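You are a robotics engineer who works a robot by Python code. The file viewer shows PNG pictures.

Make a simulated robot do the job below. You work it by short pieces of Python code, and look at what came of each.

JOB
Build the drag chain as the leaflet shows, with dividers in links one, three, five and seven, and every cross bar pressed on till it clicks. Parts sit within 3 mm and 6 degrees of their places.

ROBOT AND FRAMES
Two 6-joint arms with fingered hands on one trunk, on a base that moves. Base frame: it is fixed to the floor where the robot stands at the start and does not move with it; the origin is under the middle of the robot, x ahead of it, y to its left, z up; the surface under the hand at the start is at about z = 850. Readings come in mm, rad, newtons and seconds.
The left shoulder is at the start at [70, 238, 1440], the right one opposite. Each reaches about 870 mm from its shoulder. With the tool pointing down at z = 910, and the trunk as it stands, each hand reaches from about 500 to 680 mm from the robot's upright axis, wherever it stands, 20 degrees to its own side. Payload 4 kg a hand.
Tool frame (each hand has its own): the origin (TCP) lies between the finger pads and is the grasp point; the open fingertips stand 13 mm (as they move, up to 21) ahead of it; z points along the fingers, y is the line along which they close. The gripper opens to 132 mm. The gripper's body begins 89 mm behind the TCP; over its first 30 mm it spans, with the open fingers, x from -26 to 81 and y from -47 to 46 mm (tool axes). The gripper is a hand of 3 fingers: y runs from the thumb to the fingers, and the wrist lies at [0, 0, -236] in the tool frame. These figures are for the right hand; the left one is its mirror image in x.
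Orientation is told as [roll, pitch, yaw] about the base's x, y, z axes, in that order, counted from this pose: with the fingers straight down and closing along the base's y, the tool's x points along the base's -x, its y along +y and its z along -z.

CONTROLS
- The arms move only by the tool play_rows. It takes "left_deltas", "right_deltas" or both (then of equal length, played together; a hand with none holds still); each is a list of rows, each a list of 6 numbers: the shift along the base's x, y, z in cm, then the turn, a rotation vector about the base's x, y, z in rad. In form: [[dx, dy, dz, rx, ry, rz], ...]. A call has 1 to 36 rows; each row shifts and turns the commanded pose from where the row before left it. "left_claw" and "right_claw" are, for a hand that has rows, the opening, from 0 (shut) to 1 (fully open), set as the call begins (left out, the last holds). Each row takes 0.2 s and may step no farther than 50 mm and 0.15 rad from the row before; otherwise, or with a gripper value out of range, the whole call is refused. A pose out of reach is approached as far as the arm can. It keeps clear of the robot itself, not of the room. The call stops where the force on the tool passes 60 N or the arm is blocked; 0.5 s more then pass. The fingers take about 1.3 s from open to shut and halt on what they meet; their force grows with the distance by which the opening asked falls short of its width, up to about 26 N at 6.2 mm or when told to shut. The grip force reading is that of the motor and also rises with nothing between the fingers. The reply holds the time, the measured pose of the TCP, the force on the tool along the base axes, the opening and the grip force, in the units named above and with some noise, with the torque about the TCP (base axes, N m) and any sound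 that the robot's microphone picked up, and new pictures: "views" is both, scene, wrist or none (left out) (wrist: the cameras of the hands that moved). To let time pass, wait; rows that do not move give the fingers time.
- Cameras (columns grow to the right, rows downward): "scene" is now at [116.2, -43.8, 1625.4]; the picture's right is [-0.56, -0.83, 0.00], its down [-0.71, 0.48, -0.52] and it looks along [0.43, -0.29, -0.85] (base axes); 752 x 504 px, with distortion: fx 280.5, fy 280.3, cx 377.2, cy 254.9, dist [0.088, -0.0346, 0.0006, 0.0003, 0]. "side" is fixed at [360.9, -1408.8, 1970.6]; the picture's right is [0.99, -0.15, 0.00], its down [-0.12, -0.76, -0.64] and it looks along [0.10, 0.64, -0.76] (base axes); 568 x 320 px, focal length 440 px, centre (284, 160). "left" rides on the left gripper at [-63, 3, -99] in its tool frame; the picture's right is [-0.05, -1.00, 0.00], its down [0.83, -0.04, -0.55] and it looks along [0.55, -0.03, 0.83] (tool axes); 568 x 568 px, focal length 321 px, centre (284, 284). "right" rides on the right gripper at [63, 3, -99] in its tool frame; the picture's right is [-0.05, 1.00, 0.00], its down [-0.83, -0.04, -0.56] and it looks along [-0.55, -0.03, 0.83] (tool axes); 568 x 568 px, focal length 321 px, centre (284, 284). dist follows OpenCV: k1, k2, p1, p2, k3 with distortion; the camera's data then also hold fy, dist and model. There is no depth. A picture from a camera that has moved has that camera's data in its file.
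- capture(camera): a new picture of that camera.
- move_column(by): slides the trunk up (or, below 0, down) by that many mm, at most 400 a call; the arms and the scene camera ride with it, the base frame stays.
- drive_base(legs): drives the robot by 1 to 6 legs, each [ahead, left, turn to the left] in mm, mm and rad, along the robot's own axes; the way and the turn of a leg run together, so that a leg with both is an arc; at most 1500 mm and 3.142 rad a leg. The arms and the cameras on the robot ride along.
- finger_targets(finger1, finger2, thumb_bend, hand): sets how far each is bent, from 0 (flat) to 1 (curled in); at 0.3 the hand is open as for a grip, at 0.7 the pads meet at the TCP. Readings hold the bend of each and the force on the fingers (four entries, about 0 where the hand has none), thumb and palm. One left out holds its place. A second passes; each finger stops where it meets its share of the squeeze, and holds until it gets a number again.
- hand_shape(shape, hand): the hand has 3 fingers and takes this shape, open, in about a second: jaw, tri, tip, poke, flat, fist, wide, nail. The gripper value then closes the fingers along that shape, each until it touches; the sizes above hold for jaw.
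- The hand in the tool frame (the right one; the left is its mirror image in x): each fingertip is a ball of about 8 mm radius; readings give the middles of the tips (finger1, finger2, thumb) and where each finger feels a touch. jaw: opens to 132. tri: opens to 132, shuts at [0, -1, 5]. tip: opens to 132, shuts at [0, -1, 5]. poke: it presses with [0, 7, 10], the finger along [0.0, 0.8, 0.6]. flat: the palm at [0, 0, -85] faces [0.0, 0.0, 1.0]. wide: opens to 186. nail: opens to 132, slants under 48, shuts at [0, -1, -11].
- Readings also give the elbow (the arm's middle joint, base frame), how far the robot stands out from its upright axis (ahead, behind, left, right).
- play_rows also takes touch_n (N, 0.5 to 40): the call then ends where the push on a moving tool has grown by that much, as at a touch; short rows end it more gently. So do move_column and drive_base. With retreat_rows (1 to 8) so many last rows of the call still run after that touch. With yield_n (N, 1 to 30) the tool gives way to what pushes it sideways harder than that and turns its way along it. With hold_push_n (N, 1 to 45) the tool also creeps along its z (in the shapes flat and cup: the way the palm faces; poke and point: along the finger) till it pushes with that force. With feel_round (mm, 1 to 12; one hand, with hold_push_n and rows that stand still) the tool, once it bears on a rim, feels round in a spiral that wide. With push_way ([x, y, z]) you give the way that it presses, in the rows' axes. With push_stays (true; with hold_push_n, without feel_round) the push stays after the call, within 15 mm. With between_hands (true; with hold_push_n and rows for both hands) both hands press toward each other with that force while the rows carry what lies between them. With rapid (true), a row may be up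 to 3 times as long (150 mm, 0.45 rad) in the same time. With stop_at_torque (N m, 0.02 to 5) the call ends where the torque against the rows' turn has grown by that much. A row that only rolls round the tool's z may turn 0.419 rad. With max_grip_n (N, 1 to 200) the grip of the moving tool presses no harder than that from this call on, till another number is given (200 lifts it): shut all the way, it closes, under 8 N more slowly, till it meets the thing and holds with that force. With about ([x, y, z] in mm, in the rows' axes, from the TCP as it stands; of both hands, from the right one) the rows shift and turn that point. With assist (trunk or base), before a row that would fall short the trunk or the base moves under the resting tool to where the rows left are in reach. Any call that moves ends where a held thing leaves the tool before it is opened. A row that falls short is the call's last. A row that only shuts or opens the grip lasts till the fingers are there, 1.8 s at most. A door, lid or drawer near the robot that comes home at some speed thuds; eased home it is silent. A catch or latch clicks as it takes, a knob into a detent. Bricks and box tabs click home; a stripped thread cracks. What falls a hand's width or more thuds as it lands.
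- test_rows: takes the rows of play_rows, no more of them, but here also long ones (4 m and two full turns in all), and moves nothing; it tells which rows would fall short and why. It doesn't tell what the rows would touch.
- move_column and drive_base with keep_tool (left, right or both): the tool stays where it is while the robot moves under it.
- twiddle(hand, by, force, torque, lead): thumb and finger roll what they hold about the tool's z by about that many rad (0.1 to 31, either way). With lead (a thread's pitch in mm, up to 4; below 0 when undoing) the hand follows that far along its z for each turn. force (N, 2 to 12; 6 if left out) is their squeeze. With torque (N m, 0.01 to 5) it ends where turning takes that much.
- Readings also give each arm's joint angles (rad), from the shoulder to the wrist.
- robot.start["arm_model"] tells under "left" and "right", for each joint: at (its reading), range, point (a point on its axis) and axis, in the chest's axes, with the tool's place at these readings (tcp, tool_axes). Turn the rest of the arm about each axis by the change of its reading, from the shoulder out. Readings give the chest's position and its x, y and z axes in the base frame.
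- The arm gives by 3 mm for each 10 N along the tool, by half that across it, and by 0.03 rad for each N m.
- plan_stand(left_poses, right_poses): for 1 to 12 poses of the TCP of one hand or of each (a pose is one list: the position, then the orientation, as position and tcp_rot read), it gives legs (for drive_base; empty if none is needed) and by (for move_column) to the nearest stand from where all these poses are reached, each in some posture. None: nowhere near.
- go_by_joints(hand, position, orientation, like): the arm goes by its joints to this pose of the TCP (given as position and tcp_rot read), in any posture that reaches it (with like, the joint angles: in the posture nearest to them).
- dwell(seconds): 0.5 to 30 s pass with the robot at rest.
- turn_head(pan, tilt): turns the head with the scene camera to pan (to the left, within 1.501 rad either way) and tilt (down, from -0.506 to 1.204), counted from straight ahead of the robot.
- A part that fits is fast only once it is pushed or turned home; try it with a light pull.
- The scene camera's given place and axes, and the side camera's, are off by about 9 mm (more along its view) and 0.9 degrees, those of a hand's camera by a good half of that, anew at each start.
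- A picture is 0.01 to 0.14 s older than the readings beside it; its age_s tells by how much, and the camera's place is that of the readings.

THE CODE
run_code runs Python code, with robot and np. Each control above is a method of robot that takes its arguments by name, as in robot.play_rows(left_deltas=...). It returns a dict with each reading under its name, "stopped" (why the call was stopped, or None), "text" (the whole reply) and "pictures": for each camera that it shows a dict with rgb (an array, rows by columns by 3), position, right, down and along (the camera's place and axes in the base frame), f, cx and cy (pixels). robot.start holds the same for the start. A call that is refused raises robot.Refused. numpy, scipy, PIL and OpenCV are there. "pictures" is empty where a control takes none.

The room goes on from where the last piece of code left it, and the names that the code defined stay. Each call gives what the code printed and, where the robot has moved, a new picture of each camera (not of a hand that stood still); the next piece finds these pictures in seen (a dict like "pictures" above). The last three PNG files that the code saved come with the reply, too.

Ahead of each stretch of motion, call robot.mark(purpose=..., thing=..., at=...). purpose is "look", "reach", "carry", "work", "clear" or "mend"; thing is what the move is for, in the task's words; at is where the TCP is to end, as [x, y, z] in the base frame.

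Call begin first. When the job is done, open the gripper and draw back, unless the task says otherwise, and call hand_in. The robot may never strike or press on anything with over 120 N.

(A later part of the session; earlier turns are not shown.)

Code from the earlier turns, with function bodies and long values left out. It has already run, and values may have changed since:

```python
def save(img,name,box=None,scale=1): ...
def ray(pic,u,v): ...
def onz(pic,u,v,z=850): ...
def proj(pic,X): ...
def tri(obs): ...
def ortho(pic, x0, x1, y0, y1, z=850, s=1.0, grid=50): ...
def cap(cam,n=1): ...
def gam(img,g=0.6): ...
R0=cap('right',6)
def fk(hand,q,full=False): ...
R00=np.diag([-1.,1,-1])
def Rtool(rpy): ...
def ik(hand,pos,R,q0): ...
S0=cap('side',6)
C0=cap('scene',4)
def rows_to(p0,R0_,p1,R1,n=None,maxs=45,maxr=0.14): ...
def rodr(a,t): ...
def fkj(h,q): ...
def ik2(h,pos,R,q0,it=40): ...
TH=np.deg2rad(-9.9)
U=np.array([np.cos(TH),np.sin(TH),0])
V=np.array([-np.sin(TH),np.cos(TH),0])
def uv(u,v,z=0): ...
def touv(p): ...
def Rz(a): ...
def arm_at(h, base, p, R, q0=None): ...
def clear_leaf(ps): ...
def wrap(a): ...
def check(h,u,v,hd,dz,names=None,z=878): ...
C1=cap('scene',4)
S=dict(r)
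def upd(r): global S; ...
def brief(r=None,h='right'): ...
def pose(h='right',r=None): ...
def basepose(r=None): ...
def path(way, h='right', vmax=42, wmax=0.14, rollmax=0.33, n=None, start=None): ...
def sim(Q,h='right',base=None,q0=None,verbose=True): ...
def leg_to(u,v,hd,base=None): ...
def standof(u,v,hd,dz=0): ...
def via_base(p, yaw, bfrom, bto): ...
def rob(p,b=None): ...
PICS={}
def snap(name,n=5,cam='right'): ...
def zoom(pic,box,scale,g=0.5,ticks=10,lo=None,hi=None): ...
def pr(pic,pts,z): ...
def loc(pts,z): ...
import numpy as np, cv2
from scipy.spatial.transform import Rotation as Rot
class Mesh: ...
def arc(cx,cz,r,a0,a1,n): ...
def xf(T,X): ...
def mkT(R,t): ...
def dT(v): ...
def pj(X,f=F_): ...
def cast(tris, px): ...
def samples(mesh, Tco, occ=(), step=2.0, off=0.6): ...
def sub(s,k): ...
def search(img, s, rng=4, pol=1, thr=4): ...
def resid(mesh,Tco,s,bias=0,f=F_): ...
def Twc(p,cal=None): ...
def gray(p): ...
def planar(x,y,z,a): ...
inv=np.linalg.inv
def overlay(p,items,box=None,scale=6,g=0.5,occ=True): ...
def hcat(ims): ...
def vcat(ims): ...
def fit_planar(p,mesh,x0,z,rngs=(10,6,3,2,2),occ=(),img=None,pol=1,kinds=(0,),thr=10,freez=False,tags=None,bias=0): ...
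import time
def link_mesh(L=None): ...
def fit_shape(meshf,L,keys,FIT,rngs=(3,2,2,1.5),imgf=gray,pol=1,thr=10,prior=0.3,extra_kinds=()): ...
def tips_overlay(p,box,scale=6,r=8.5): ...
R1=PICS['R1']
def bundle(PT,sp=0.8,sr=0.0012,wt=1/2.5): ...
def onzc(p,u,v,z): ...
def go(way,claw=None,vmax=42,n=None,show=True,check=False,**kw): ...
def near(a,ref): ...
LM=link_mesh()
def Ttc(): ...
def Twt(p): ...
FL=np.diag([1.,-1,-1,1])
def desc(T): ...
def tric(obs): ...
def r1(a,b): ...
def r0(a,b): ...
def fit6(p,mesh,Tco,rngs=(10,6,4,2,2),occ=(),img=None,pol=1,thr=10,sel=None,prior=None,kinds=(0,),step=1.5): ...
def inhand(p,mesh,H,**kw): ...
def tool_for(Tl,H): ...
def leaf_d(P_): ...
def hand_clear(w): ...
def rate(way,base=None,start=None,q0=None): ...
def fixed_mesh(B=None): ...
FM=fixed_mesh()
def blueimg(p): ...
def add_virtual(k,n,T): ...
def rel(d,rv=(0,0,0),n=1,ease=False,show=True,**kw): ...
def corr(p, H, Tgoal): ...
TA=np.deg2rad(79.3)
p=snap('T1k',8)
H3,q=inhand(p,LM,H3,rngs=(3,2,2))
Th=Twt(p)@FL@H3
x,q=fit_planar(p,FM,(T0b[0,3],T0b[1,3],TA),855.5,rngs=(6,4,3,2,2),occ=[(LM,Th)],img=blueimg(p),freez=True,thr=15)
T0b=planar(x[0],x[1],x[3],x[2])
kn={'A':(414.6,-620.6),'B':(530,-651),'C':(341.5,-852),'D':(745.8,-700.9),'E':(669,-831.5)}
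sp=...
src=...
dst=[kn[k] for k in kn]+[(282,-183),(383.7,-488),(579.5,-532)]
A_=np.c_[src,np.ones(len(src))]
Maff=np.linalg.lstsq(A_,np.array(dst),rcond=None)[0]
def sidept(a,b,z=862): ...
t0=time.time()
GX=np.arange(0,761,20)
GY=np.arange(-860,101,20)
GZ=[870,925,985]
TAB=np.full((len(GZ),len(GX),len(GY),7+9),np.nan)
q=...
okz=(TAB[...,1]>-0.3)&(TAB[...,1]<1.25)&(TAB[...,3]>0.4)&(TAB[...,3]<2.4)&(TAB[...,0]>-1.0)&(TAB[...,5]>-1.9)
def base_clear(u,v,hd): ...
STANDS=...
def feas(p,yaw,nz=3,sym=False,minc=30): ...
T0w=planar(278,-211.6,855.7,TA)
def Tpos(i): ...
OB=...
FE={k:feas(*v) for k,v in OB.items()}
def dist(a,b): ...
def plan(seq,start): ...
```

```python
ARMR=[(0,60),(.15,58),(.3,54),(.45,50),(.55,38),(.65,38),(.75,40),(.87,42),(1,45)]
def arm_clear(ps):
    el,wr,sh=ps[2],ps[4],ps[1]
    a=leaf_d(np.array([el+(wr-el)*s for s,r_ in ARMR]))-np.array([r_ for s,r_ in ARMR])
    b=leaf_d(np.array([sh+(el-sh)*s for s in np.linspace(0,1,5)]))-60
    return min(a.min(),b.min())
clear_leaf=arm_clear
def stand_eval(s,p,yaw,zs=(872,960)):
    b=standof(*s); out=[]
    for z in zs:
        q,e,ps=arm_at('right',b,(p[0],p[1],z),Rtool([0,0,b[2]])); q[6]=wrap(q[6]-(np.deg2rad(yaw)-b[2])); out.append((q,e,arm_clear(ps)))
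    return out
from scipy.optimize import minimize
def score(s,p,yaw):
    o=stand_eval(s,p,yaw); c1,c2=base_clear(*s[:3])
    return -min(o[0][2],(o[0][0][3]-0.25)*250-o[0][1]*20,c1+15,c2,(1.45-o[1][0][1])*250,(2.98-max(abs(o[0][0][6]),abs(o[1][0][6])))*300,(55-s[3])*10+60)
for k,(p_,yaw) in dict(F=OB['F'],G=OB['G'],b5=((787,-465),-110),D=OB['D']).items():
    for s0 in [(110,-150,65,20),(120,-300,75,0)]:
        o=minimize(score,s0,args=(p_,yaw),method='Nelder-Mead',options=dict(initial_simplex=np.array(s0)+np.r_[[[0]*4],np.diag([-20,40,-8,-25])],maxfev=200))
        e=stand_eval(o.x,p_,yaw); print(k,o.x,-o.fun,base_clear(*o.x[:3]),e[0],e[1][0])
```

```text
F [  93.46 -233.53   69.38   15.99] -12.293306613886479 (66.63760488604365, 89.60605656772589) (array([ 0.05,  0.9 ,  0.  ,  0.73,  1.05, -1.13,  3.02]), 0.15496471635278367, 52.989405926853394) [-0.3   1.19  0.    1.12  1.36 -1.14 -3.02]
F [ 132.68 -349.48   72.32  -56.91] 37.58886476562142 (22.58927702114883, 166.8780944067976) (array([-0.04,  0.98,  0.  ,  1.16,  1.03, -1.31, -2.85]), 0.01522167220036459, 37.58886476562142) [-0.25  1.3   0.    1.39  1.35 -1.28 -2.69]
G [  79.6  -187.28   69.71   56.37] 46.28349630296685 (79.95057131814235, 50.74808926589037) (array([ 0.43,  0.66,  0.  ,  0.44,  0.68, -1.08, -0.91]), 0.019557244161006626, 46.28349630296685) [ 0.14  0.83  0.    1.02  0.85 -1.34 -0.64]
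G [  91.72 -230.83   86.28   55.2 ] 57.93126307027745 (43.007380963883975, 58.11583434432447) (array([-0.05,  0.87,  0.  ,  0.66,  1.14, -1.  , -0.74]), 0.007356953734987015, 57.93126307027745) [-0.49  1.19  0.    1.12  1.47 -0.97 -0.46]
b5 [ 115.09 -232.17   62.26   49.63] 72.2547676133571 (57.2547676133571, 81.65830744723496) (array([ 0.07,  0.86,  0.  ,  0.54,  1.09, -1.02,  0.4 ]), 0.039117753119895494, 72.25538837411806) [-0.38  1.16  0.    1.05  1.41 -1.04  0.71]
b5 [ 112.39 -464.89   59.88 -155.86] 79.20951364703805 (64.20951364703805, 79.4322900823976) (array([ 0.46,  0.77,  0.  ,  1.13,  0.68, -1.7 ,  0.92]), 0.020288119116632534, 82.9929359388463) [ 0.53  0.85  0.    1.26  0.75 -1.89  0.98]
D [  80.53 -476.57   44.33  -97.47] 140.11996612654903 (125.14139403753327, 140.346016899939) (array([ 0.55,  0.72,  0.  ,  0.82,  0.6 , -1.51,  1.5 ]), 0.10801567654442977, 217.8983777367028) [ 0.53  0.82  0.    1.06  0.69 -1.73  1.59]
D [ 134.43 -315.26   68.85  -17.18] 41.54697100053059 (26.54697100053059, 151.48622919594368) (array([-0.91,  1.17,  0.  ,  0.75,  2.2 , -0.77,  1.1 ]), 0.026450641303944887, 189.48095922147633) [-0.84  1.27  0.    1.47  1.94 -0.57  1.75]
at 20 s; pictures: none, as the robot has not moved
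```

```python
for z in (1060,1180):
  print(z)
  for x_ in range(650,200,-50):
    s=''
    for y_ in range(-150,-751,-75):
        q,e,ps=arm_at('right',(0,0,0,50),(x_,y_,z),R00)
        s+='      .      ' if e>1 else ' %4.1f/%3.1f/%4.1f'%(q[1],q[3],q[5])
    print(x_,s)
def single(s):
    i=np.argmin(np.abs(STANDS-s).sum(1)); m=np.zeros(len(STANDS),bool); m[i]=True; return m,np.full(len(STANDS),99.)
FE['G']=single((80,-200,70));FE['F']=single((100,-240,70)); FE['3r']=feas(Tpos(3),79.3,2);FE['2r']=feas(Tpos(2),79.3,2)
for order in ['GFADEC','GFDEAC','FGDEAC','GFDAEC','GFDECA','GFACDE']:
    seq=[]
    for i,k in enumerate(order): seq+=[k,i+2 if k!='F' else '%dr'%(i+2)]
    seq+=['blue',8]
    print(order,plan(seq,(10,-115,28)))
```

```text
1060
650  -0.1/0.7/-1.6 -0.0/0.8/-1.6  0.1/0.7/-1.6  0.2/0.6/-1.5      .            .            .            .            .      
600  -0.2/1.1/-1.8 -0.0/1.2/-1.8  0.1/1.1/-1.8  0.3/1.0/-1.7  0.4/0.9/-1.7  0.5/0.4/-1.5      .            .            .      
550  -0.2/1.4/-1.9 -0.0/1.4/-1.9  0.2/1.4/-1.9  0.3/1.3/-1.8  0.5/1.2/-1.8  0.6/1.0/-1.7  0.6/0.5/-1.5      .            .      
500  -0.3/1.6/-2.0 -0.0/1.7/-2.0  0.2/1.6/-2.0  0.4/1.6/-1.9  0.6/1.4/-1.8  0.7/1.2/-1.7  0.8/0.9/-1.6      .            .      
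450  -0.3/1.8/-2.0      .        0.2/1.8/-2.0  0.5/1.8/-1.9  0.7/1.6/-1.8  0.8/1.5/-1.7  0.9/1.2/-1.6  0.9/0.8/-1.5      .      
400       .            .            .        0.6/1.9/-1.8  0.9/1.8/-1.7  1.1/1.6/-1.5  1.1/1.4/-1.5  1.0/1.0/-1.5      .      
350       .            .        0.4/2.2/-2.0  0.8/2.1/-1.7  1.2/2.0/-1.3      .            .        1.3/1.2/-1.3  1.1/0.7/-1.4
300       .            .        0.5/2.3/-1.9  1.2/2.2/-1.4      .            .            .            .        1.3/0.9/-1.2
250       .       -0.1/2.5/-2.0  0.7/2.5/-1.7      .            .            .            .            .            .      
1180
650  -0.2/1.0/-1.9 -0.0/1.0/-2.0  0.1/1.0/-1.9  0.3/0.9/-1.9  0.4/0.6/-1.8      .            .            .            .      
600       .            .            .            .        0.4/1.1/-2.0  0.5/0.8/-1.8      .            .            .      
550       .            .            .            .            .        0.7/1.2/-2.0  0.7/0.8/-1.8      .            .      
500       .            .            .            .            .        0.8/1.4/-2.0  0.9/1.1/-1.9  0.9/0.7/-1.8      .      
450       .            .            .            .        0.9/1.8/-2.0  1.0/1.6/-1.9  1.1/1.4/-1.8  1.0/1.0/-1.8      .      
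400       .            .            .            .        1.3/2.0/-1.7      .            .        1.3/1.2/-1.6  1.1/0.7/-1.7
350       .            .            .        1.5/2.3/-1.4      .            .            .            .        1.4/1.0/-1.5
300       .            .            .            .            .            .            .            .            .      
250       .            .            .            .            .            .            .            .            .      
GFADEC (2212.2596895566876, [('G', (80, -200, 70)), (2, (60, -260, 60)), ('F', (100, -240, 70)), ('3r', (0, -300, 30)), ('A', (0, -300, 30)), (4, (0, -300, 30)), ('D', (140, -340, 40)), (5, (100, -320, 30)), ('E', (140, -360, 30)), (6, (80, -340, 10)), ('C', (80, -340, 10)), (7, (80, -340, 10)), ('blue', (80, -340, 10)), (8, (80, -340, 10))])
GFDEAC (2233.4904593940355, [('G', (80, -200, 70)), (2, (60, -260, 60)), ('F', (100, -240, 70)), ('3r', (80, -300, 50)), ('D', (140, -340, 40)), (4, (80, -320, 40)), ('E', (140, -360, 30)), (5, (100, -300, 20)), ('A', (100, -300, 20)), (6, (80, -300, 10)), ('C', (80, -300, 10)), (7, (80, -300, 10)), ('blue', (80, -300, 10)), (8, (80, -300, 10))])
FGDEAC (2279.9044388038733, [('F', (100, -240, 70)), ('2r', (60, -260, 60)), ('G', (80, -200, 70)), (3, (80, -300, 50)), ('D', (140, -340, 40)), (4, (80, -320, 40)), ('E', (140, -360, 30)), (5, (100, -300, 20)), ('A', (100, -300, 20)), (6, (80, -300, 10)), ('C', (80, -300, 10)), (7, (80, -300, 10)), ('blue', (80, -300, 10)), (8, (80, -300, 10))])
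GFDAEC (2111.6850736930687, [('G', (80, -200, 70)), (2, (60, -260, 60)), ('F', (100, -240, 70)), ('3r', (80, -300, 50)), ('D', (140, -340, 40)), (4, (60, -300, 30)), ('A', (60, -300, 30)), (5, (60, -300, 30)), ('E', (140, -360, 30)), (6, (80, -340, 10)), ('C', (80, -340, 10)), (7, (80, -340, 10)), ('blue', (80, -340, 10)), (8, (80, -340, 10))])
GFDECA (2250.1734386962316, [('G', (80, -200, 70)), (2, (60, -260, 60)), ('F', (100, -240, 70)), ('3r', (80, -300, 50)), ('D', (140, -340, 40)), (4, (80, -320, 40)), ('E', (140, -360, 30)), (5, (20, -360, 20)), ('C', (0, -380, 20)), (6, (0, -380, 20)), ('A', (0, -380, 20)), (7, (0, -380, 20)), ('blue', (0, -380, 20)), (8, (0, -380, 20))])
GFACDE (2325.740655083267, [('G', (80, -200, 70)), (2, (60, -260, 60)), ('F', (100, -240, 70)), ('3r', (-100, -360, 30)), ('A', (-100, -360, 30)), (4, (-100, -360, 30)), ('C', (-100, -360, 30)), (5, (-100, -360, 30)), ('D', (140, -340, 40)), (6, (100, -360, 30)), ('E', (140, -360, 30)), (7, (80, -340, 20)), ('blue', (80, -340, 20)), (8, (80, -340, 20))])
at 20 s; pictures: none, as the robot has not moved
```

```python
def drive_sim(s_to,w=None,base=None,q0=None,N=14):
    b=base or basepose(); L=leg_to(*s_to[:3],base=b); w=np.r_[S['right_position'],S['right_tcp_rot']] if w is None else np.array(w,float)
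    q,e,ps=arm_at('right',b,w[:3],Rtool(w[3:]),q0 if q0 is not None else S['right_joint angles']); out=[]
    for t in np.linspace(0,1,N):
        th=L[2]*t; d=Rz(b[2]+th/2)@np.array([L[0]*t,L[1]*t,0])*np.sinc(th/2/np.pi); o=np.array([b[0],b[1],0])
        mv=lambda X: (np.atleast_2d(X)-o)@Rz(th).T+o+d
        w2=np.r_[mv(w[:3])[0],w[3],w[4],w[5]+th]; bu=touv(o+d)
        out.append([arm_clear(mv(ps)),hand_clear(w2),*base_clear(bu[0],bu[1],np.rad2deg(b[2]+th-TH)),1005-w2[:3]@U-95])
    return dict(zip(['arm','hand','column','legs','wall'],np.min(out,0).astype(int))),w2
robot.mark(purpose='clear',thing='link one',at=list(pose()[0]+[0,0,45]))
r=rel([0,0,3],right_claw=0.68)
p=snap('T1l',6)
x0_,q=fit_planar(p,FM,(T0b[0,3],T0b[1,3],TA),855.5,rngs=(6,4,3,2,2),occ=[(LM,Th)],img=blueimg(p),freez=True,thr=15)
Tb=planar(x0_[0],x0_[1],x0_[3],x0_[2])
T,q=fit6(p,LM,inv(Twc(p))@Tb@dT([-55.5,-0.5,0.3,0,0,0]),rngs=(5,3,2,2),occ=[(FM,inv(Twc(p))@Tb)]); print(desc(inv(Tb)@Twc(p)@T),q,x0_)
sG=(85,-205,74,50); b=basepose()
wG=via_base([778,-161,985],np.deg2rad(-17),b,standof(*sG)); print(wG,touv(wG[:2]))
p0=pose()[0]
way=[[p0[0],p0[1]-3,918,0,0,-1.76],[290,-392,925,0,0,-1.7],[395,-560,940,0,0,-1.4],wG]
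print(rate(way)); o=sim(path(way)[1],verbose=False); print(o[-1]); print(drive_sim(sG,wG,q0=o[-1,:7]))
print(stand_eval(sG,(778,-161),-17))
```

```text
t21.1 pos [268.7, -261.1, 877.2] rot [0.005, -0.005, -1.759] F [1.1, 0.4, 0.2] M [0.01, 0.0, -0.01] w 55.6 gf 0.0 ff [0.3, 0.2, 0.0, 0.1, 0.2, 0.0] stop None ["right joints allow a turn about the tool's z of: [2.443, -3.491]"]
[-55.45  -0.66   0.68   0.2    0.03   0.02] (472, 503, 0.13) [ 277.9  -212.77    1.38  855.18]
[535.2934658113444, -600.2497347668051, 985, 0, 0, -1.0996251914990305] [ 630.52 -499.28]
{'n': 16, 'err': 0.3, 'q1': -0.89, 'q2': (-0.05, 1.28), 'q4': (1.16, 2.12), 'q6': -1.48, 'q7': (-0.5, 0.79), 'arm': 133, 'hand': 53}
[ -0.04   0.99   0.     1.16   1.04  -1.32  -0.5    0.   137.96]
({'arm': 96, 'hand': 24, 'column': 67, 'legs': 54, 'wall': 114}, array([ 778. , -161. ,  985. ,    0. ,    0. ,   -0.3]))
[(array([ 0.27,  0.72,  0.  ,  0.6 ,  0.79, -1.11, -0.81]), 0.11878103735272337, 42.789762843117586), (array([ 0.01,  0.93,  0.  ,  1.08,  0.98, -1.3 , -0.56]), 0.02845678072386075, 97.75349195917318)]
at 22 s; pictures: scene, right, side
```

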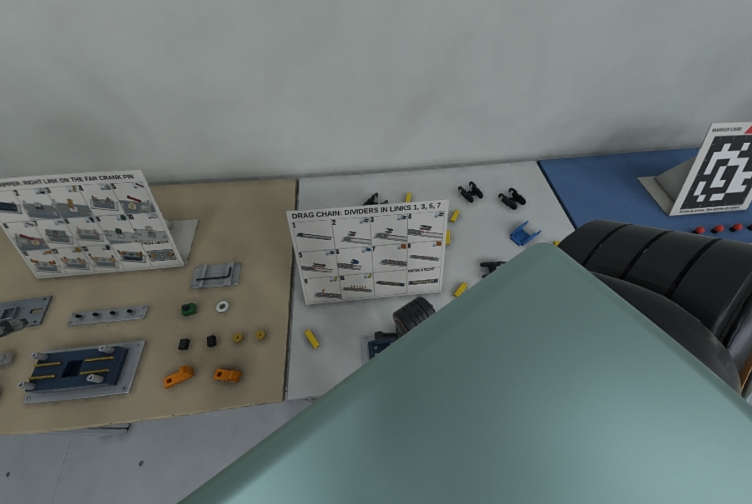

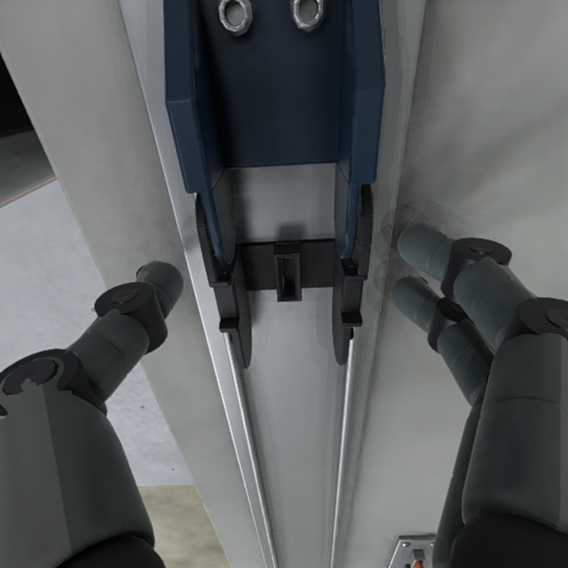

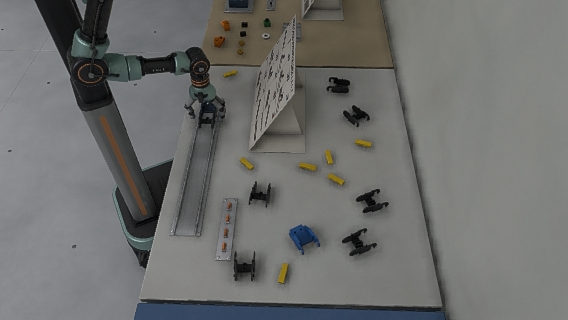

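```python
wG=via_base([805,-185,985],np.deg2rad(-17),b,standof(*sG))
way=[[p0[0],p0[1]-3,918,0,0,-1.76],[290,-392,925,0,0,-1.7],[395,-560,940,0,0,-1.4],wG]
print(rate(way)); o=sim(path(way)[1],verbose=False); ds=drive_sim(sG,wG,q0=o[-1,:7]); print(ds)
assert ds[0]['hand']>35
robot.mark(purpose='reach',thing='link two, behind the leaflet',at=[778,-161,877])
go(way,check=True)
snap('G_a',4)
r=upd(robot.drive_base(legs=[leg_to(*sG[:3])])); brief(); bb=basepose(); print(touv(bb[:2]),np.rad2deg(bb[2]-TH))
p=snap('G0',6)
```

```text
{'n': 16, 'err': 0.3, 'q1': -0.87, 'q2': (-0.05, 1.26), 'q4': (1.02, 2.12), 'q6': -1.48, 'q7': (-0.63, 0.79), 'arm': 145, 'hand': 51}
({'arm': 106, 'hand': 41, 'column': 67, 'legs': 54, 'wall': 84}, array([ 805. , -185. ,  985. ,    0. ,    0. ,   -0.3]))
t25.8 pos [538.4, -635.7, 985.8] rot [0.002, 0.005, -1.102] F [-0.2, 0.0, 0.2] M [-0.02, -0.01, 0.01] w 88.8 gf 0.1 ff [0.0, 0.0, 0.1, 0.0, 0.0, 0.0] stop None ["right joints allow a turn about the tool's z of: [3.491, -2.269]"]
t28.9 pos [807.0, -184.8, 984.7] rot [0.002, 0.005, -0.298] F [0.4, 0.2, -0.7] M [-0.01, -0.04, -0.01] w 88.8 gf 0.0 ff [0.0, 0.1, 0.0, 0.0, 0.1, 0.1] stop None []
[  88.2 -206.1] 73.9883383768074
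at 29 s; pictures: scene, right, left, side
```

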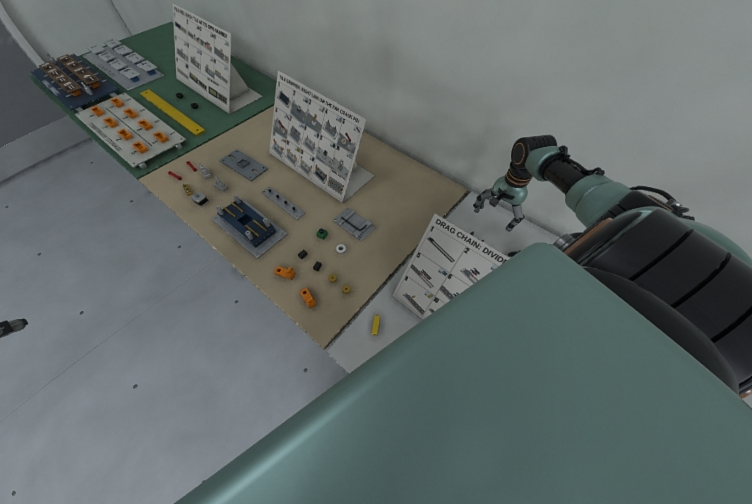

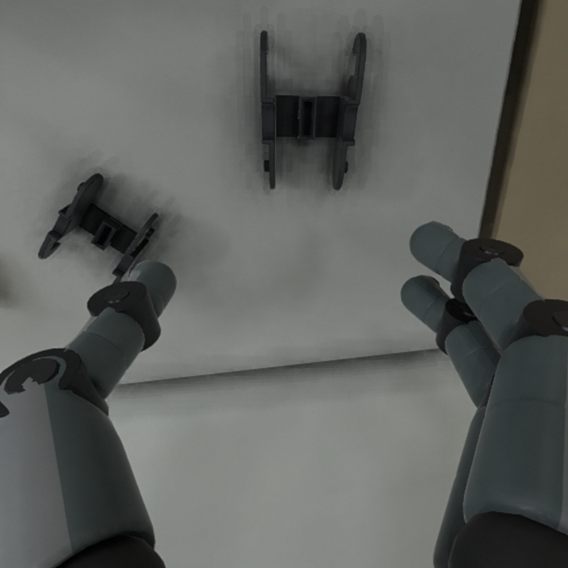

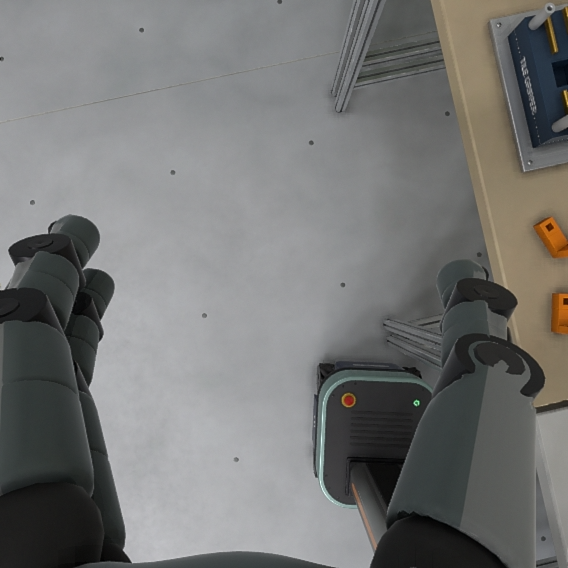

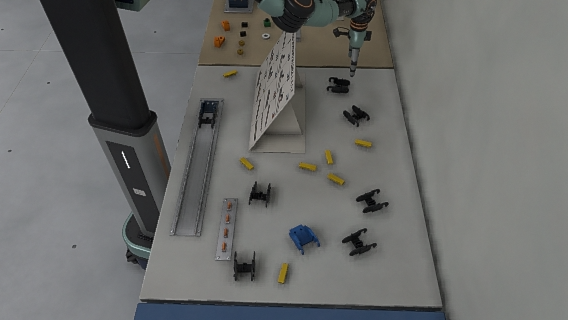

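```python
ZT=852.5
p=PICS['G0']
a=onzc(p,308,112,860); xG,q=fit_planar(p,LM,(a[0],a[1],np.deg2rad(160)),ZT,rngs=(12,10,8,6,4,3,2,2),freez=False); xG,q=fit_planar(p,LM,xG[:3],ZT,rngs=(3,2,2),freez=True);print(xG,q)
a=onzc(p,106,229,858); xF,q=fit_planar(p,LM,(a[0],a[1],np.deg2rad(-58)),ZT,rngs=(12,10,8,6,4,3,2,2)); print(xF,np.rad2deg(xF[2]),q)
save(hcat([overlay(p,[(LM,planar(*x[[0,1,3,2]]))],scale=4) for x in (xG,xF)]),'a.png')
def grasp_pose(x,dx=4.5,dy=-2.0,dz=24.0,flip=False,ref=None):
    # x: fitted planar pose; the tool ends with the part at (-dx,-dy,-dz) in the upright hand frame
    Tl=planar(x[0],x[1],x[3],x[2]); H=planar(-dx,-dy,-dz,0) if not flip else planar(dx,-dy,-dz,np.pi)
    g=tool_for(Tl,H); g[5]=near(g[5],S['right_tcp_rot'][2] if ref is None else ref); return g,H
gG,HG=grasp_pose(xG); print(gG)
way=[gG+[4,-2,50,0,0,0],gG]; print(rate(way)); 
# top edge of the leaflet, checked in the side and scene pictures against the arm
print(tri([(C0,244.7,212.5),(C1,234.3,155.5),(S0,297,14)]),tri([(C0,409.5,163.2),(C1,391.5,133),(S0,295,93)]))
print(tric([(R0,200.5,481),(R1,567-752/2,567-45/2)]))
```

```text
[ 772.97 -160.83    2.77  852.96] (264, 316, 0.14)
[ 795.62 -331.55   -1.07  852.5 ] -61.20409242919076 (178, 207, 0.13)
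[ 769.49 -157.34  876.96    0.      0.     -0.37]
{'n': 3, 'err': 0.2, 'q1': 0.02, 'q2': (0.73, 1.0), 'q4': (0.74, 1.04), 'q6': -1.31, 'q7': (-0.66, -0.53), 'arm': 40, 'hand': 40}
(array([ 623.3 ,  -32.41, 1123.2 ]), [array([1.3, 1.9]), array([2.3, 1.6]), array([ 1.5, -2.6])]) (array([ 547.66, -444.11, 1119.97]), [array([1.3, 1.4]), array([1. , 1.4]), array([ 2.2, -2.3])])
(array([ 550.93, -458.94, 1112.76]), [array([-0.2,  0.2]), array([ 0.1, -0.2])])
at 29 s; pictures: a.png
```

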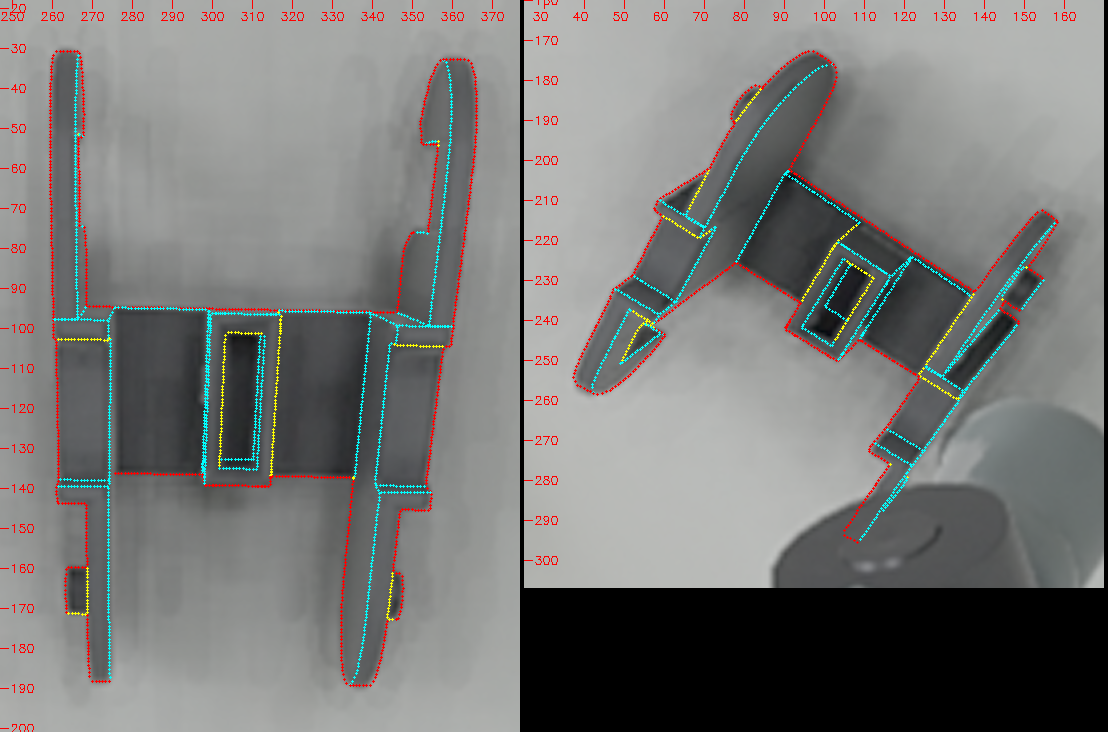

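```python
def leaf_d(P_):
    P_=np.atleast_2d(P_); u=P_@U; v=P_@V
    s=np.clip(((u-464)*156+(P_[:,2]-852)*266)/(156**2+266**2),0,1)
    dv=np.maximum(0,np.maximum(v-75,-358-v))
    d1=np.sqrt((u-464-156*s)**2+(P_[:,2]-852-266*s)**2+dv**2)
    zt=850+np.clip((u-462)*1.7,0,200); du=np.maximum(0,np.maximum(462-u,u-655))
    d2=np.sqrt(du**2+np.maximum(0,P_[:,2]-zt)**2+np.maximum(0,np.maximum(v-30,-305-v))**2)
    return np.minimum(d1,d2)
def descend_and_grip(name,g,H,mesh,via=None,tol=(3.0,3.5,2.0),close=True):
    go(([via] if via is not None else [])+[g],vmax=32,check=True)
    p=snap(name+'1',6); Hn,q=inhand(p,mesh,H,rngs=(10,6,4,3,2,2),prior=[.02,.02,.02,60,60,2]); print('before closing',desc(Hn),q)
    e=(Hn[:3,3]-H[:3,3])
    if (np.abs(e)>tol).any() or q[2]>0.35: print('OFF',e); return None
    if not close: return Hn
    r=upd(robot.play_rows(right_deltas=[[0]*6],right_claw=0.0)); brief()
    p=snap(name+'2',6); Hn[1,3]=1.8; Hn,q=inhand(p,mesh,Hn,rngs=(8,6,4,3,2,2)); print('held',desc(Hn),q)
    return Hn
robot.mark(purpose='reach',thing='link two',at=list(gG[:3]))
Hh=descend_and_grip('G',gG,HG,LM,via=gG+[4,-2,50,0,0,0])
```

```text
t30.2 pos [770.6, -157.8, 878.0] rot [0.002, 0.0, -0.365] F [0.0, -0.1, -0.7] M [-0.02, 0.02, 0.0] w 88.8 gf 0.1 ff [0.1, 0.1, 0.1, 0.0, 0.0, 0.0] stop None ["right joints allow a turn about the tool's z of: [3.665, -2.269]"]
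before closing [ -2.1    0.96 -26.36   0.21  -0.14  -0.12] (553, 636, 0.15)
OFF [ 2.4  -1.04 -2.36]
at 30 s; pictures: scene, right, side
```

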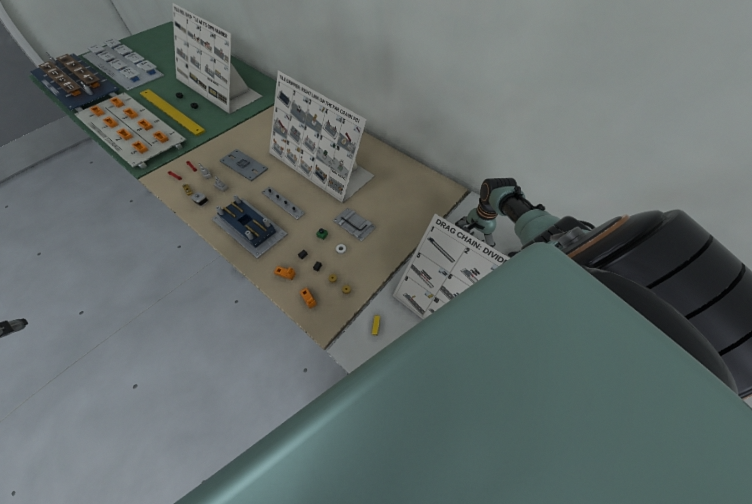

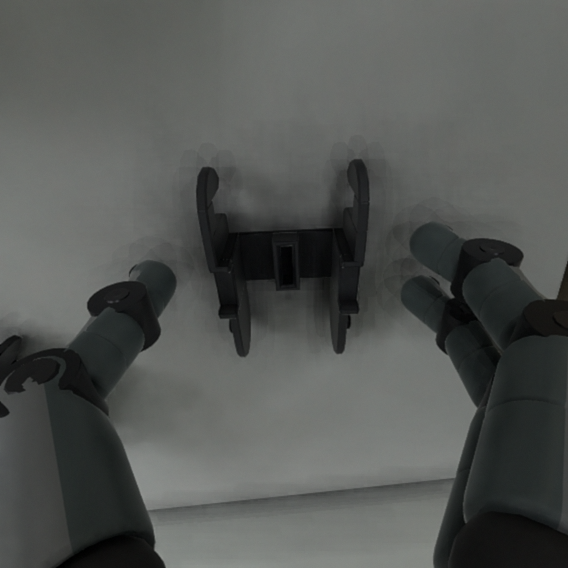

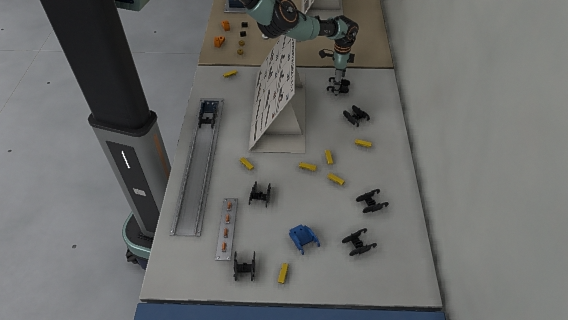

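```python
def close_on(name,mesh,Hn,H,**kw):
    p=PICS[name+'1']; Tn=Twt(p); Tobj=Tn@FL@Hn
    Tg=Tobj@inv(H)@FL; d=Tg[:3,3]-Tn[:3,3]; rv=Rot.from_matrix(Tg[:3,:3]@Tn[:3,:3].T).as_rotvec()
    rows=[[0]*6]
    if np.abs(d).max()>1.2: rows=[list(np.r_[d/10,0,0,rv[2]])]+rows
    r=upd(robot.play_rows(right_deltas=rows,right_claw=0.0,**kw)); brief()
    p=snap(name+'2',6); Hn,q=inhand(p,mesh,H,rngs=(8,6,4,3,2,2)); print('held',desc(Hn),q)
    return Hn
def descend_and_grip(name,g,H,mesh,via=None):
    go(([via] if via is not None else [])+[g],vmax=32,check=True)
    p=snap(name+'1',6); Hn,q=inhand(p,mesh,H,rngs=(10,6,4,3,2,2),prior=[.02,.02,.02,60,60,2]); print('before closing',desc(Hn),q)
    e=(Hn[:3,3]-H[:3,3])
    if (np.abs(e)>5).any() or q[2]>0.35: raise RuntimeError('off %s'%e)
    return close_on(name,mesh,Hn,H)
Hn,q=inhand(PICS['G1'],LM,HG,rngs=(10,6,4,3,2,2),prior=[.02,.02,.02,60,60,2])
Hh=close_on('G',LM,Hn,HG)
# plan the way back
sP=(20,-170,30,50)
w0=np.r_[pose()[0],S['right_tcp_rot']]; up=np.array([805,-185,975,0,0,-0.37]); way=[w0+[2,-1,40,0,0,0],up]; print(rate(way)); o=sim(path(way)[1],verbose=False)
ds,w1=drive_sim(sP,up,q0=o[-1,:7]); print(ds,w1)
g2=tool_for(T0w@dT([-55.7*2,0,0,0,0,0]),Hh); print(g2)
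for mid in [(385,-590),(370,-600),(400,-570)]:
    way2=[[*mid,930,0,0,-1.35],[290,-440,922,0,0,-1.65],g2+[0,0,38,0,0,0]]; print(rate(way2,base=standof(*sP),start=w1,q0=o[-1,:7]))
```

```text
t31.1 pos [767.8, -156.1, 876.6] rot [0.0, 0.0, -0.374] F [-0.3, 0.3, 0.6] M [0.0, -0.03, 0.0] w 76.3 gf 0.1 ff [0.0, 0.1, 0.0, 0.1, 0.0, 0.1] stop None ["right joints allow a turn about the tool's z of: [3.665, -2.269]"]
held [ -4.08   2.17 -23.73   0.22  -0.17   0.34] (473, 635, 0.12)
{'n': 3, 'err': 0.2, 'q1': 0.03, 'q2': (0.73, 0.98), 'q4': (0.74, 1.03), 'q6': -1.29, 'q7': (-0.65, -0.51), 'arm': 36, 'hand': 38}
{'arm': 101, 'hand': 55, 'column': 65, 'legs': 59, 'wall': 82} [ 556.   -671.78  975.      0.      0.     -1.14]
[ 260.16 -317.39  879.42    0.     -0.     -1.76]
{'n': 13, 'err': 0.2, 'q1': -0.9, 'q2': (-0.04, 1.25), 'q4': (1.0, 2.14), 'q6': -1.45, 'q7': (-0.57, 0.77), 'arm': 165, 'hand': 62}
{'n': 14, 'err': 0.2, 'q1': -1.0, 'q2': (-0.04, 1.36), 'q4': (1.0, 2.14), 'q6': -1.45, 'q7': (-0.57, 0.78), 'arm': 177, 'hand': 63}
{'n': 13, 'err': 0.2, 'q1': -0.82, 'q2': (-0.04, 1.14), 'q4': (1.0, 2.14), 'q6': -1.45, 'q7': (-0.57, 0.77), 'arm': 143, 'hand': 55}
at 32 s; pictures: scene, right, side
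```

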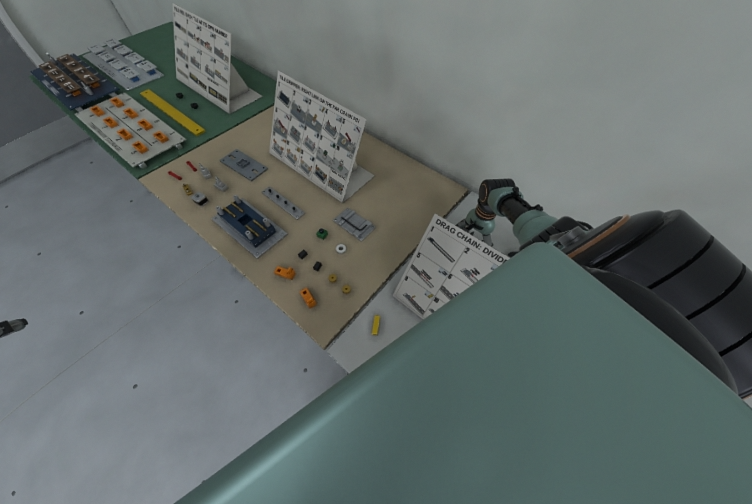

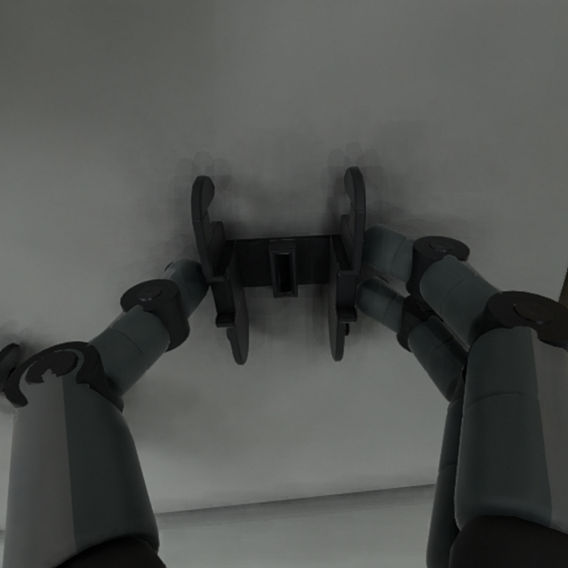

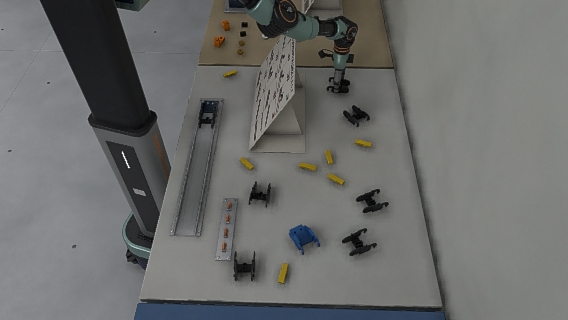

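```python
def close_on(name,mesh,Hn,H,tol=1.5,**kw):
    p=PICS[name+'1']; Tn=Twt(p); Tobj=Tn@FL@Hn
    Tg=Tobj@inv(H)@FL; d=Tg[:3,3]-Tn[:3,3]; rv=Rot.from_matrix(Tg[:3,:3]@Tn[:3,:3].T).as_rotvec()
    if np.abs(d).max()>tol: rel(d,(0,0,rv[2]),right_claw=0.0,**kw)
    r=upd(robot.play_rows(right_deltas=[[0]*6],right_claw=0.0,**kw)); brief()
    p=snap(name+'2',6); Hn,q=inhand(p,mesh,H,rngs=(8,6,4,3,2,2)); print('held',desc(Hn),q)
    return Hn
r=upd(robot.play_rows(right_deltas=[[0]*6],right_claw=0.0)); brief()
assert 46<S['right_grip_width']<56 and S['right_gripper_force']>20
robot.mark(purpose='carry',thing='link two',at=list(g2[:3]))
go(way,check=True)
r=upd(robot.drive_base(legs=[leg_to(*sP[:3])])); brief()
p=snap('G3',5); Hh,q=inhand(p,LM,Hh,rngs=(4,3,2,2)); print(desc(Hh),q)
g2=tool_for(T0w@dT([-55.7*2,0,0,0,0,0]),Hh)
go([[395,-580,930,0,0,-1.35],[290,-440,922,0,0,-1.65],g2+[0,0,38,0,0,0]],check=True)
p=snap('T2h',8); Hh,q=inhand(p,LM,Hh,rngs=(4,3,2,2)); print(desc(Hh),q); Th=Twt(p)@FL@Hh
t1=Tpos(1)
x,q=fit_planar(p,LM,(t1[0],t1[1],TA),855.7,rngs=(8,6,4,3,2,2),occ=[(LM,Th),(FM,T0w)],freez=True); print(x,touv(x),np.rad2deg(x[2]),q)
Tp=planar(x[0],x[1],x[3],x[2]); print('held in prev frame',desc(inv(Tp)@Th))
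save(overlay(p,[(FM,T0w),(LM,Tp),(LM,Th)],scale=3.5,box=(150,0,420,380),g=0.6),'a.png')
```

```text
t32.6 pos [768.1, -156.4, 876.5] rot [0.0, 0.0, -0.374] F [-0.6, -0.1, 0.2] M [-0.02, -0.02, 0.01] w 50.3 gf 25.4 ff [12.4, 12.4, 0.0, 0.0, 24.7, 0.1] stop None ["right joints allow a turn about the tool's z of: [3.665, -2.269]"]
t34.1 pos [807.0, -186.4, 973.5] rot [0.001, -0.003, -0.368] F [0.5, 0.5, 0.0] M [-0.03, -0.02, 0.02] w 50.0 gf 25.9 ff [12.7, 12.5, 0.0, 0.0, 25.1, 0.0] stop None ["right joints allow a turn about the tool's z of: [3.491, -2.443]"]
t36.6 pos [559.4, -667.7, 972.1] rot [0.003, -0.002, -1.126] F [-0.3, -0.2, -0.6] M [0.0, -0.03, -0.02] w 49.8 gf 25.6 ff [12.6, 12.5, 0.0, 0.0, 25.0, 0.0] stop None []
[ -4.45   2.31 -23.04   0.84  -0.45   0.45] (556, 632, 0.12)
t39.8 pos [257.9, -316.3, 919.0] rot [0.014, -0.009, -1.762] F [-0.3, 0.1, -0.5] M [0.02, 0.03, 0.02] w 49.8 gf 26.0 ff [12.5, 12.4, 0.1, 0.1, 25.0, 0.0] stop None ["right joints allow a turn about the tool's z of: [2.443, -3.491]"]
[ -4.84   2.43 -23.18   0.89  -0.39   0.45] (542, 629, 0.13)
[ 266.84 -267.07    1.38  857.26] [ 308.79 -217.21] 79.26016696370608 (362, 397, 0.19)
held in prev frame [-54.9    1.61  39.45   0.16   0.16   0.21]
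at 40 s; pictures: scene, right, left, side, a.png
```

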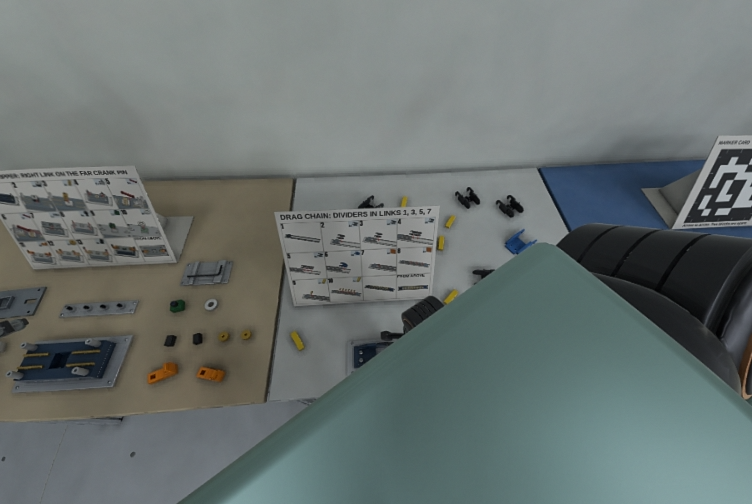

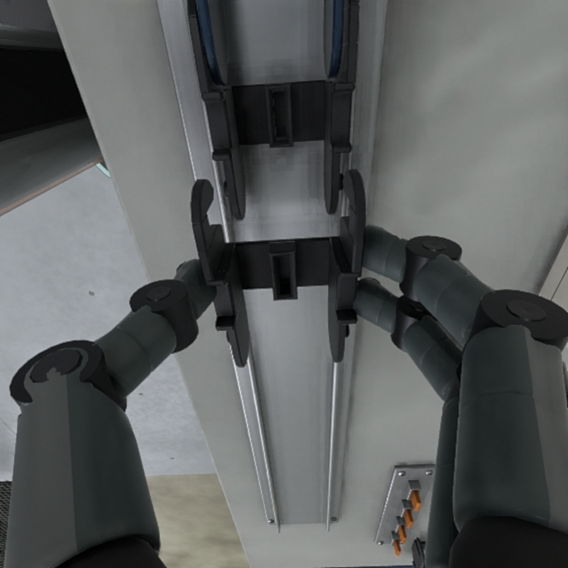

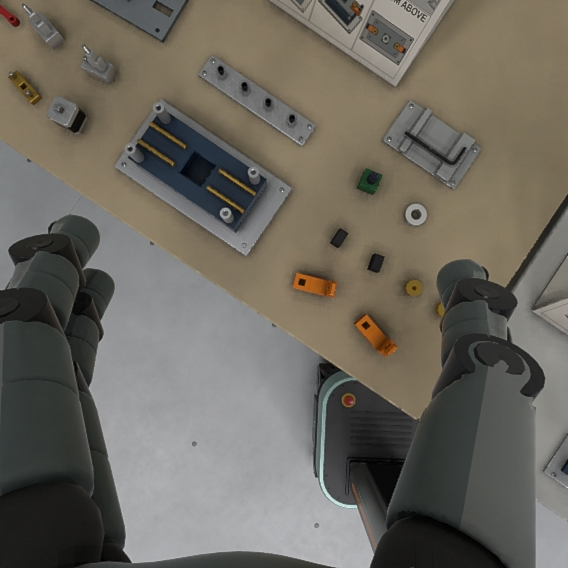

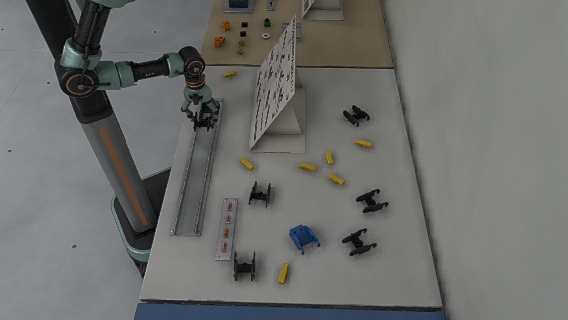

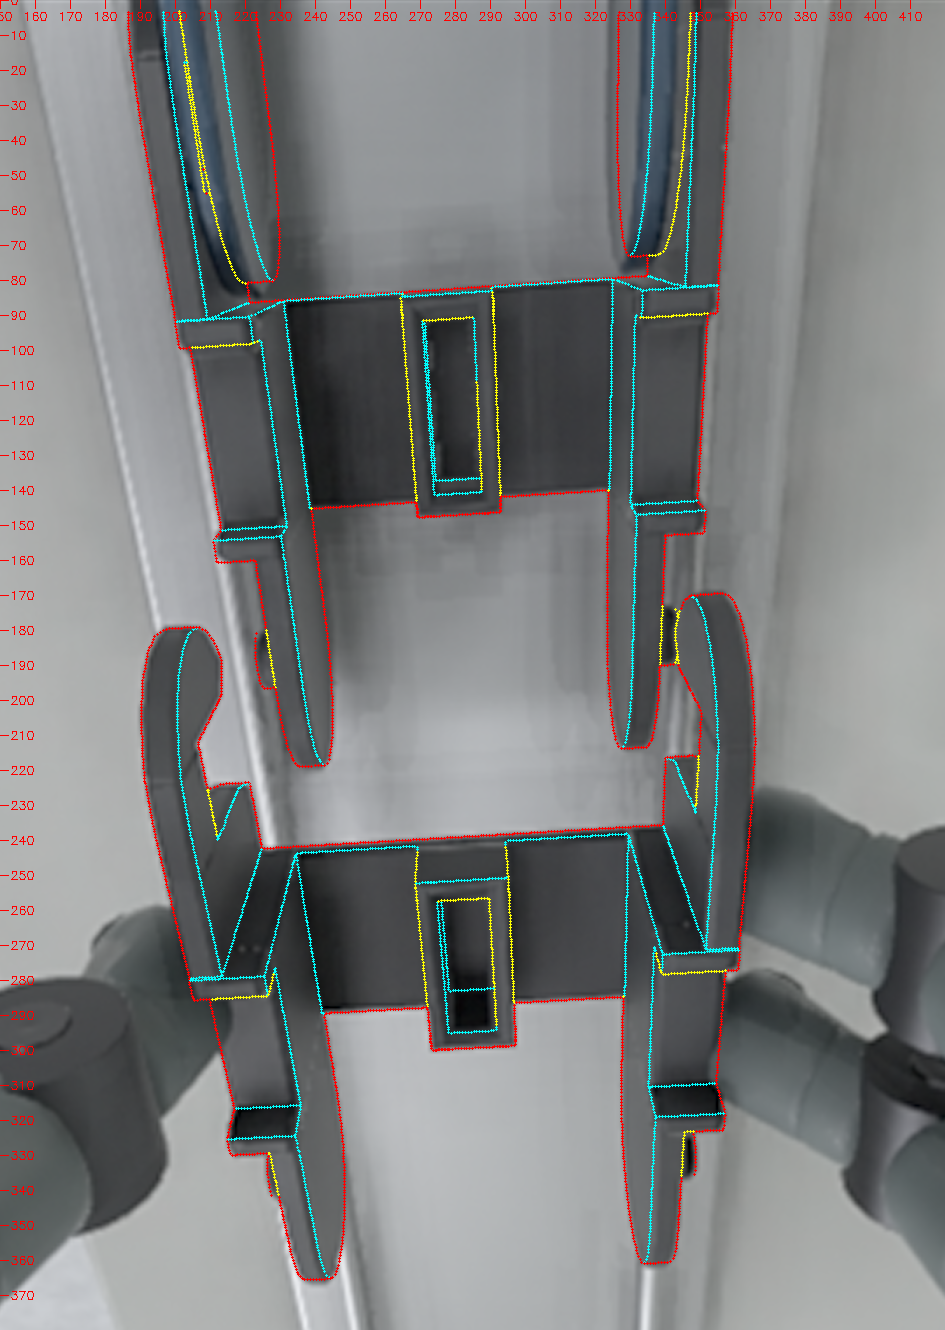

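```python
CH={0:(0.,0.),1:(-55.45,-0.66)}   # places along/across the tray, from the fixed bracket
def measure_pair(name,mesh,H,i,prevT=None,n=8,held=True):
    # picture; pose of the held part and of the previous link (number i-1)
    p=snap(name,n); 
    def prevpose(j):
        c=CH.get(j,(-56*j,0)); return T0w@dT([c[0],c[1],0,0,0,0])
    Tp=prevpose(i-1) if prevT is None else prevT
    Tcw=inv(Twc(p))
    H,q1=inhand(p,mesh,H,rngs=(4,3,2,2),occ=[(LM,Tcw@Tp)]); Th=Twt(p)@FL@H
    oc=[(mesh,Th),(LM if i>2 else FM,Tp@dT([56,0,0,0,0,0]))]
    x,q=fit_planar(p,LM,(Tp[0,3],Tp[1,3],TA),Tp[2,3],rngs=(8,6,4,3,2,2),occ=oc,freez=True)
    Tp=planar(x[0],x[1],x[3],x[2]); print(name,'in hand',desc(H),q1,'prev',x[[0,1,3]],round(np.rad2deg(x[2]),2),q,'held in prev',desc(inv(Tp)@Th))
    assert q[2]<0.4 and q1[2]<0.4
    return p,H,Tp,Th
def place_link(i,mesh,H,Tp,p,label):
    c=CH[i-1]; dx=np.clip(-56*i-c[0],-56.6,-55.6); dy=np.clip(-c[1]*0.6,-0.4,0.4)
    def goal(Tp,z): return planar(Tp[0,3],Tp[1,3],Tp[2,3],TA)@dT([dx,dy,z,0,0,0])
    d,rv=corr(p,H,goal(Tp,32)); rel(d,rv,n=2)
    p,H,Tp,Th=measure_pair('T%di'%i,mesh,H,i,Tp)
    d,rv=corr(p,H,goal(Tp,29.5)); print('last correction',d,rv*1000)
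    assert np.abs(d[:2]).max()<3
    robot.mark(purpose='work',thing=label+' onto the pins',at=list(tool_for(goal(Tp,0),H)[:3]))
    rows=[list(np.r_[d/10,rv*0.5])]+[[0,0,-0.5,0,0,0]]*5+[[0,0,-0.3,0,0,0]]*3
    r=upd(robot.play_rows(right_deltas=rows,touch_n=7)); brief()
    p,H,Tp,Th=measure_pair('T%dj'%i,mesh,H,i,Tp)
    save(overlay(p,[(LM,Tp),(mesh,Th)],scale=3,box=(130,0,440,440),g=0.6),'a.png')
    return H,Tp,Th
Hh,Tp,Th=place_link(2,LM,Hh,Tp,p,'link two')
```

```text
t41.3 pos [259.5, -319.8, 910.8] rot [0.014, -0.009, -1.763] F [-0.6, -0.6, 0.3] M [0.02, 0.02, 0.02] w 49.8 gf 26.0 ff [12.5, 12.5, 0.0, 0.0, 25.2, 0.0] stop None ["right joints allow a turn about the tool's z of: [2.443, -3.491]"]
T2i in hand [ -4.83   2.49 -23.14   0.83  -0.35   0.45] (534, 619, 0.12) prev [ 266.96 -267.36  856.15] 79.27 (381, 420, 0.18) held in prev [-57.67  -1.06  31.49   0.15   0.19   0.09]
last correction [-1.26  1.3  -1.97] [ 2.82 -3.11 -1.04]
t43.7 pos [260.7, -318.2, 879.4] rot [0.014, -0.006, -1.769] F [-0.3, -0.1, 1.6] M [0.04, 0.09, 0.01] w 49.8 gf 25.9 ff [12.8, 12.7, 0.0, 0.0, 25.8, 0.0] stop stopped in row 9 (right hand): the force on the tool changed by as much as was asked; the commanded pose now lies on the row's line, as far along as the tool got ["right joints allow a turn about the tool's z of: [2.443, -3.491]", "stopped in row 9 (right hand): the force on the tool changed by as much as was asked; the commanded pose now lies on the row's line, as far along as the tool got"]
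T2j in hand [ -4.78   2.61 -22.93   1.07  -0.38   0.45] (406, 496, 0.14) prev [ 267.4  -267.61  856.6 ] 79.11 (358, 419, 0.18) held in prev [-56.15  -0.51   0.04   0.2   -0.     0.15]
at 44 s; pictures: scene, right, side, a.png
```

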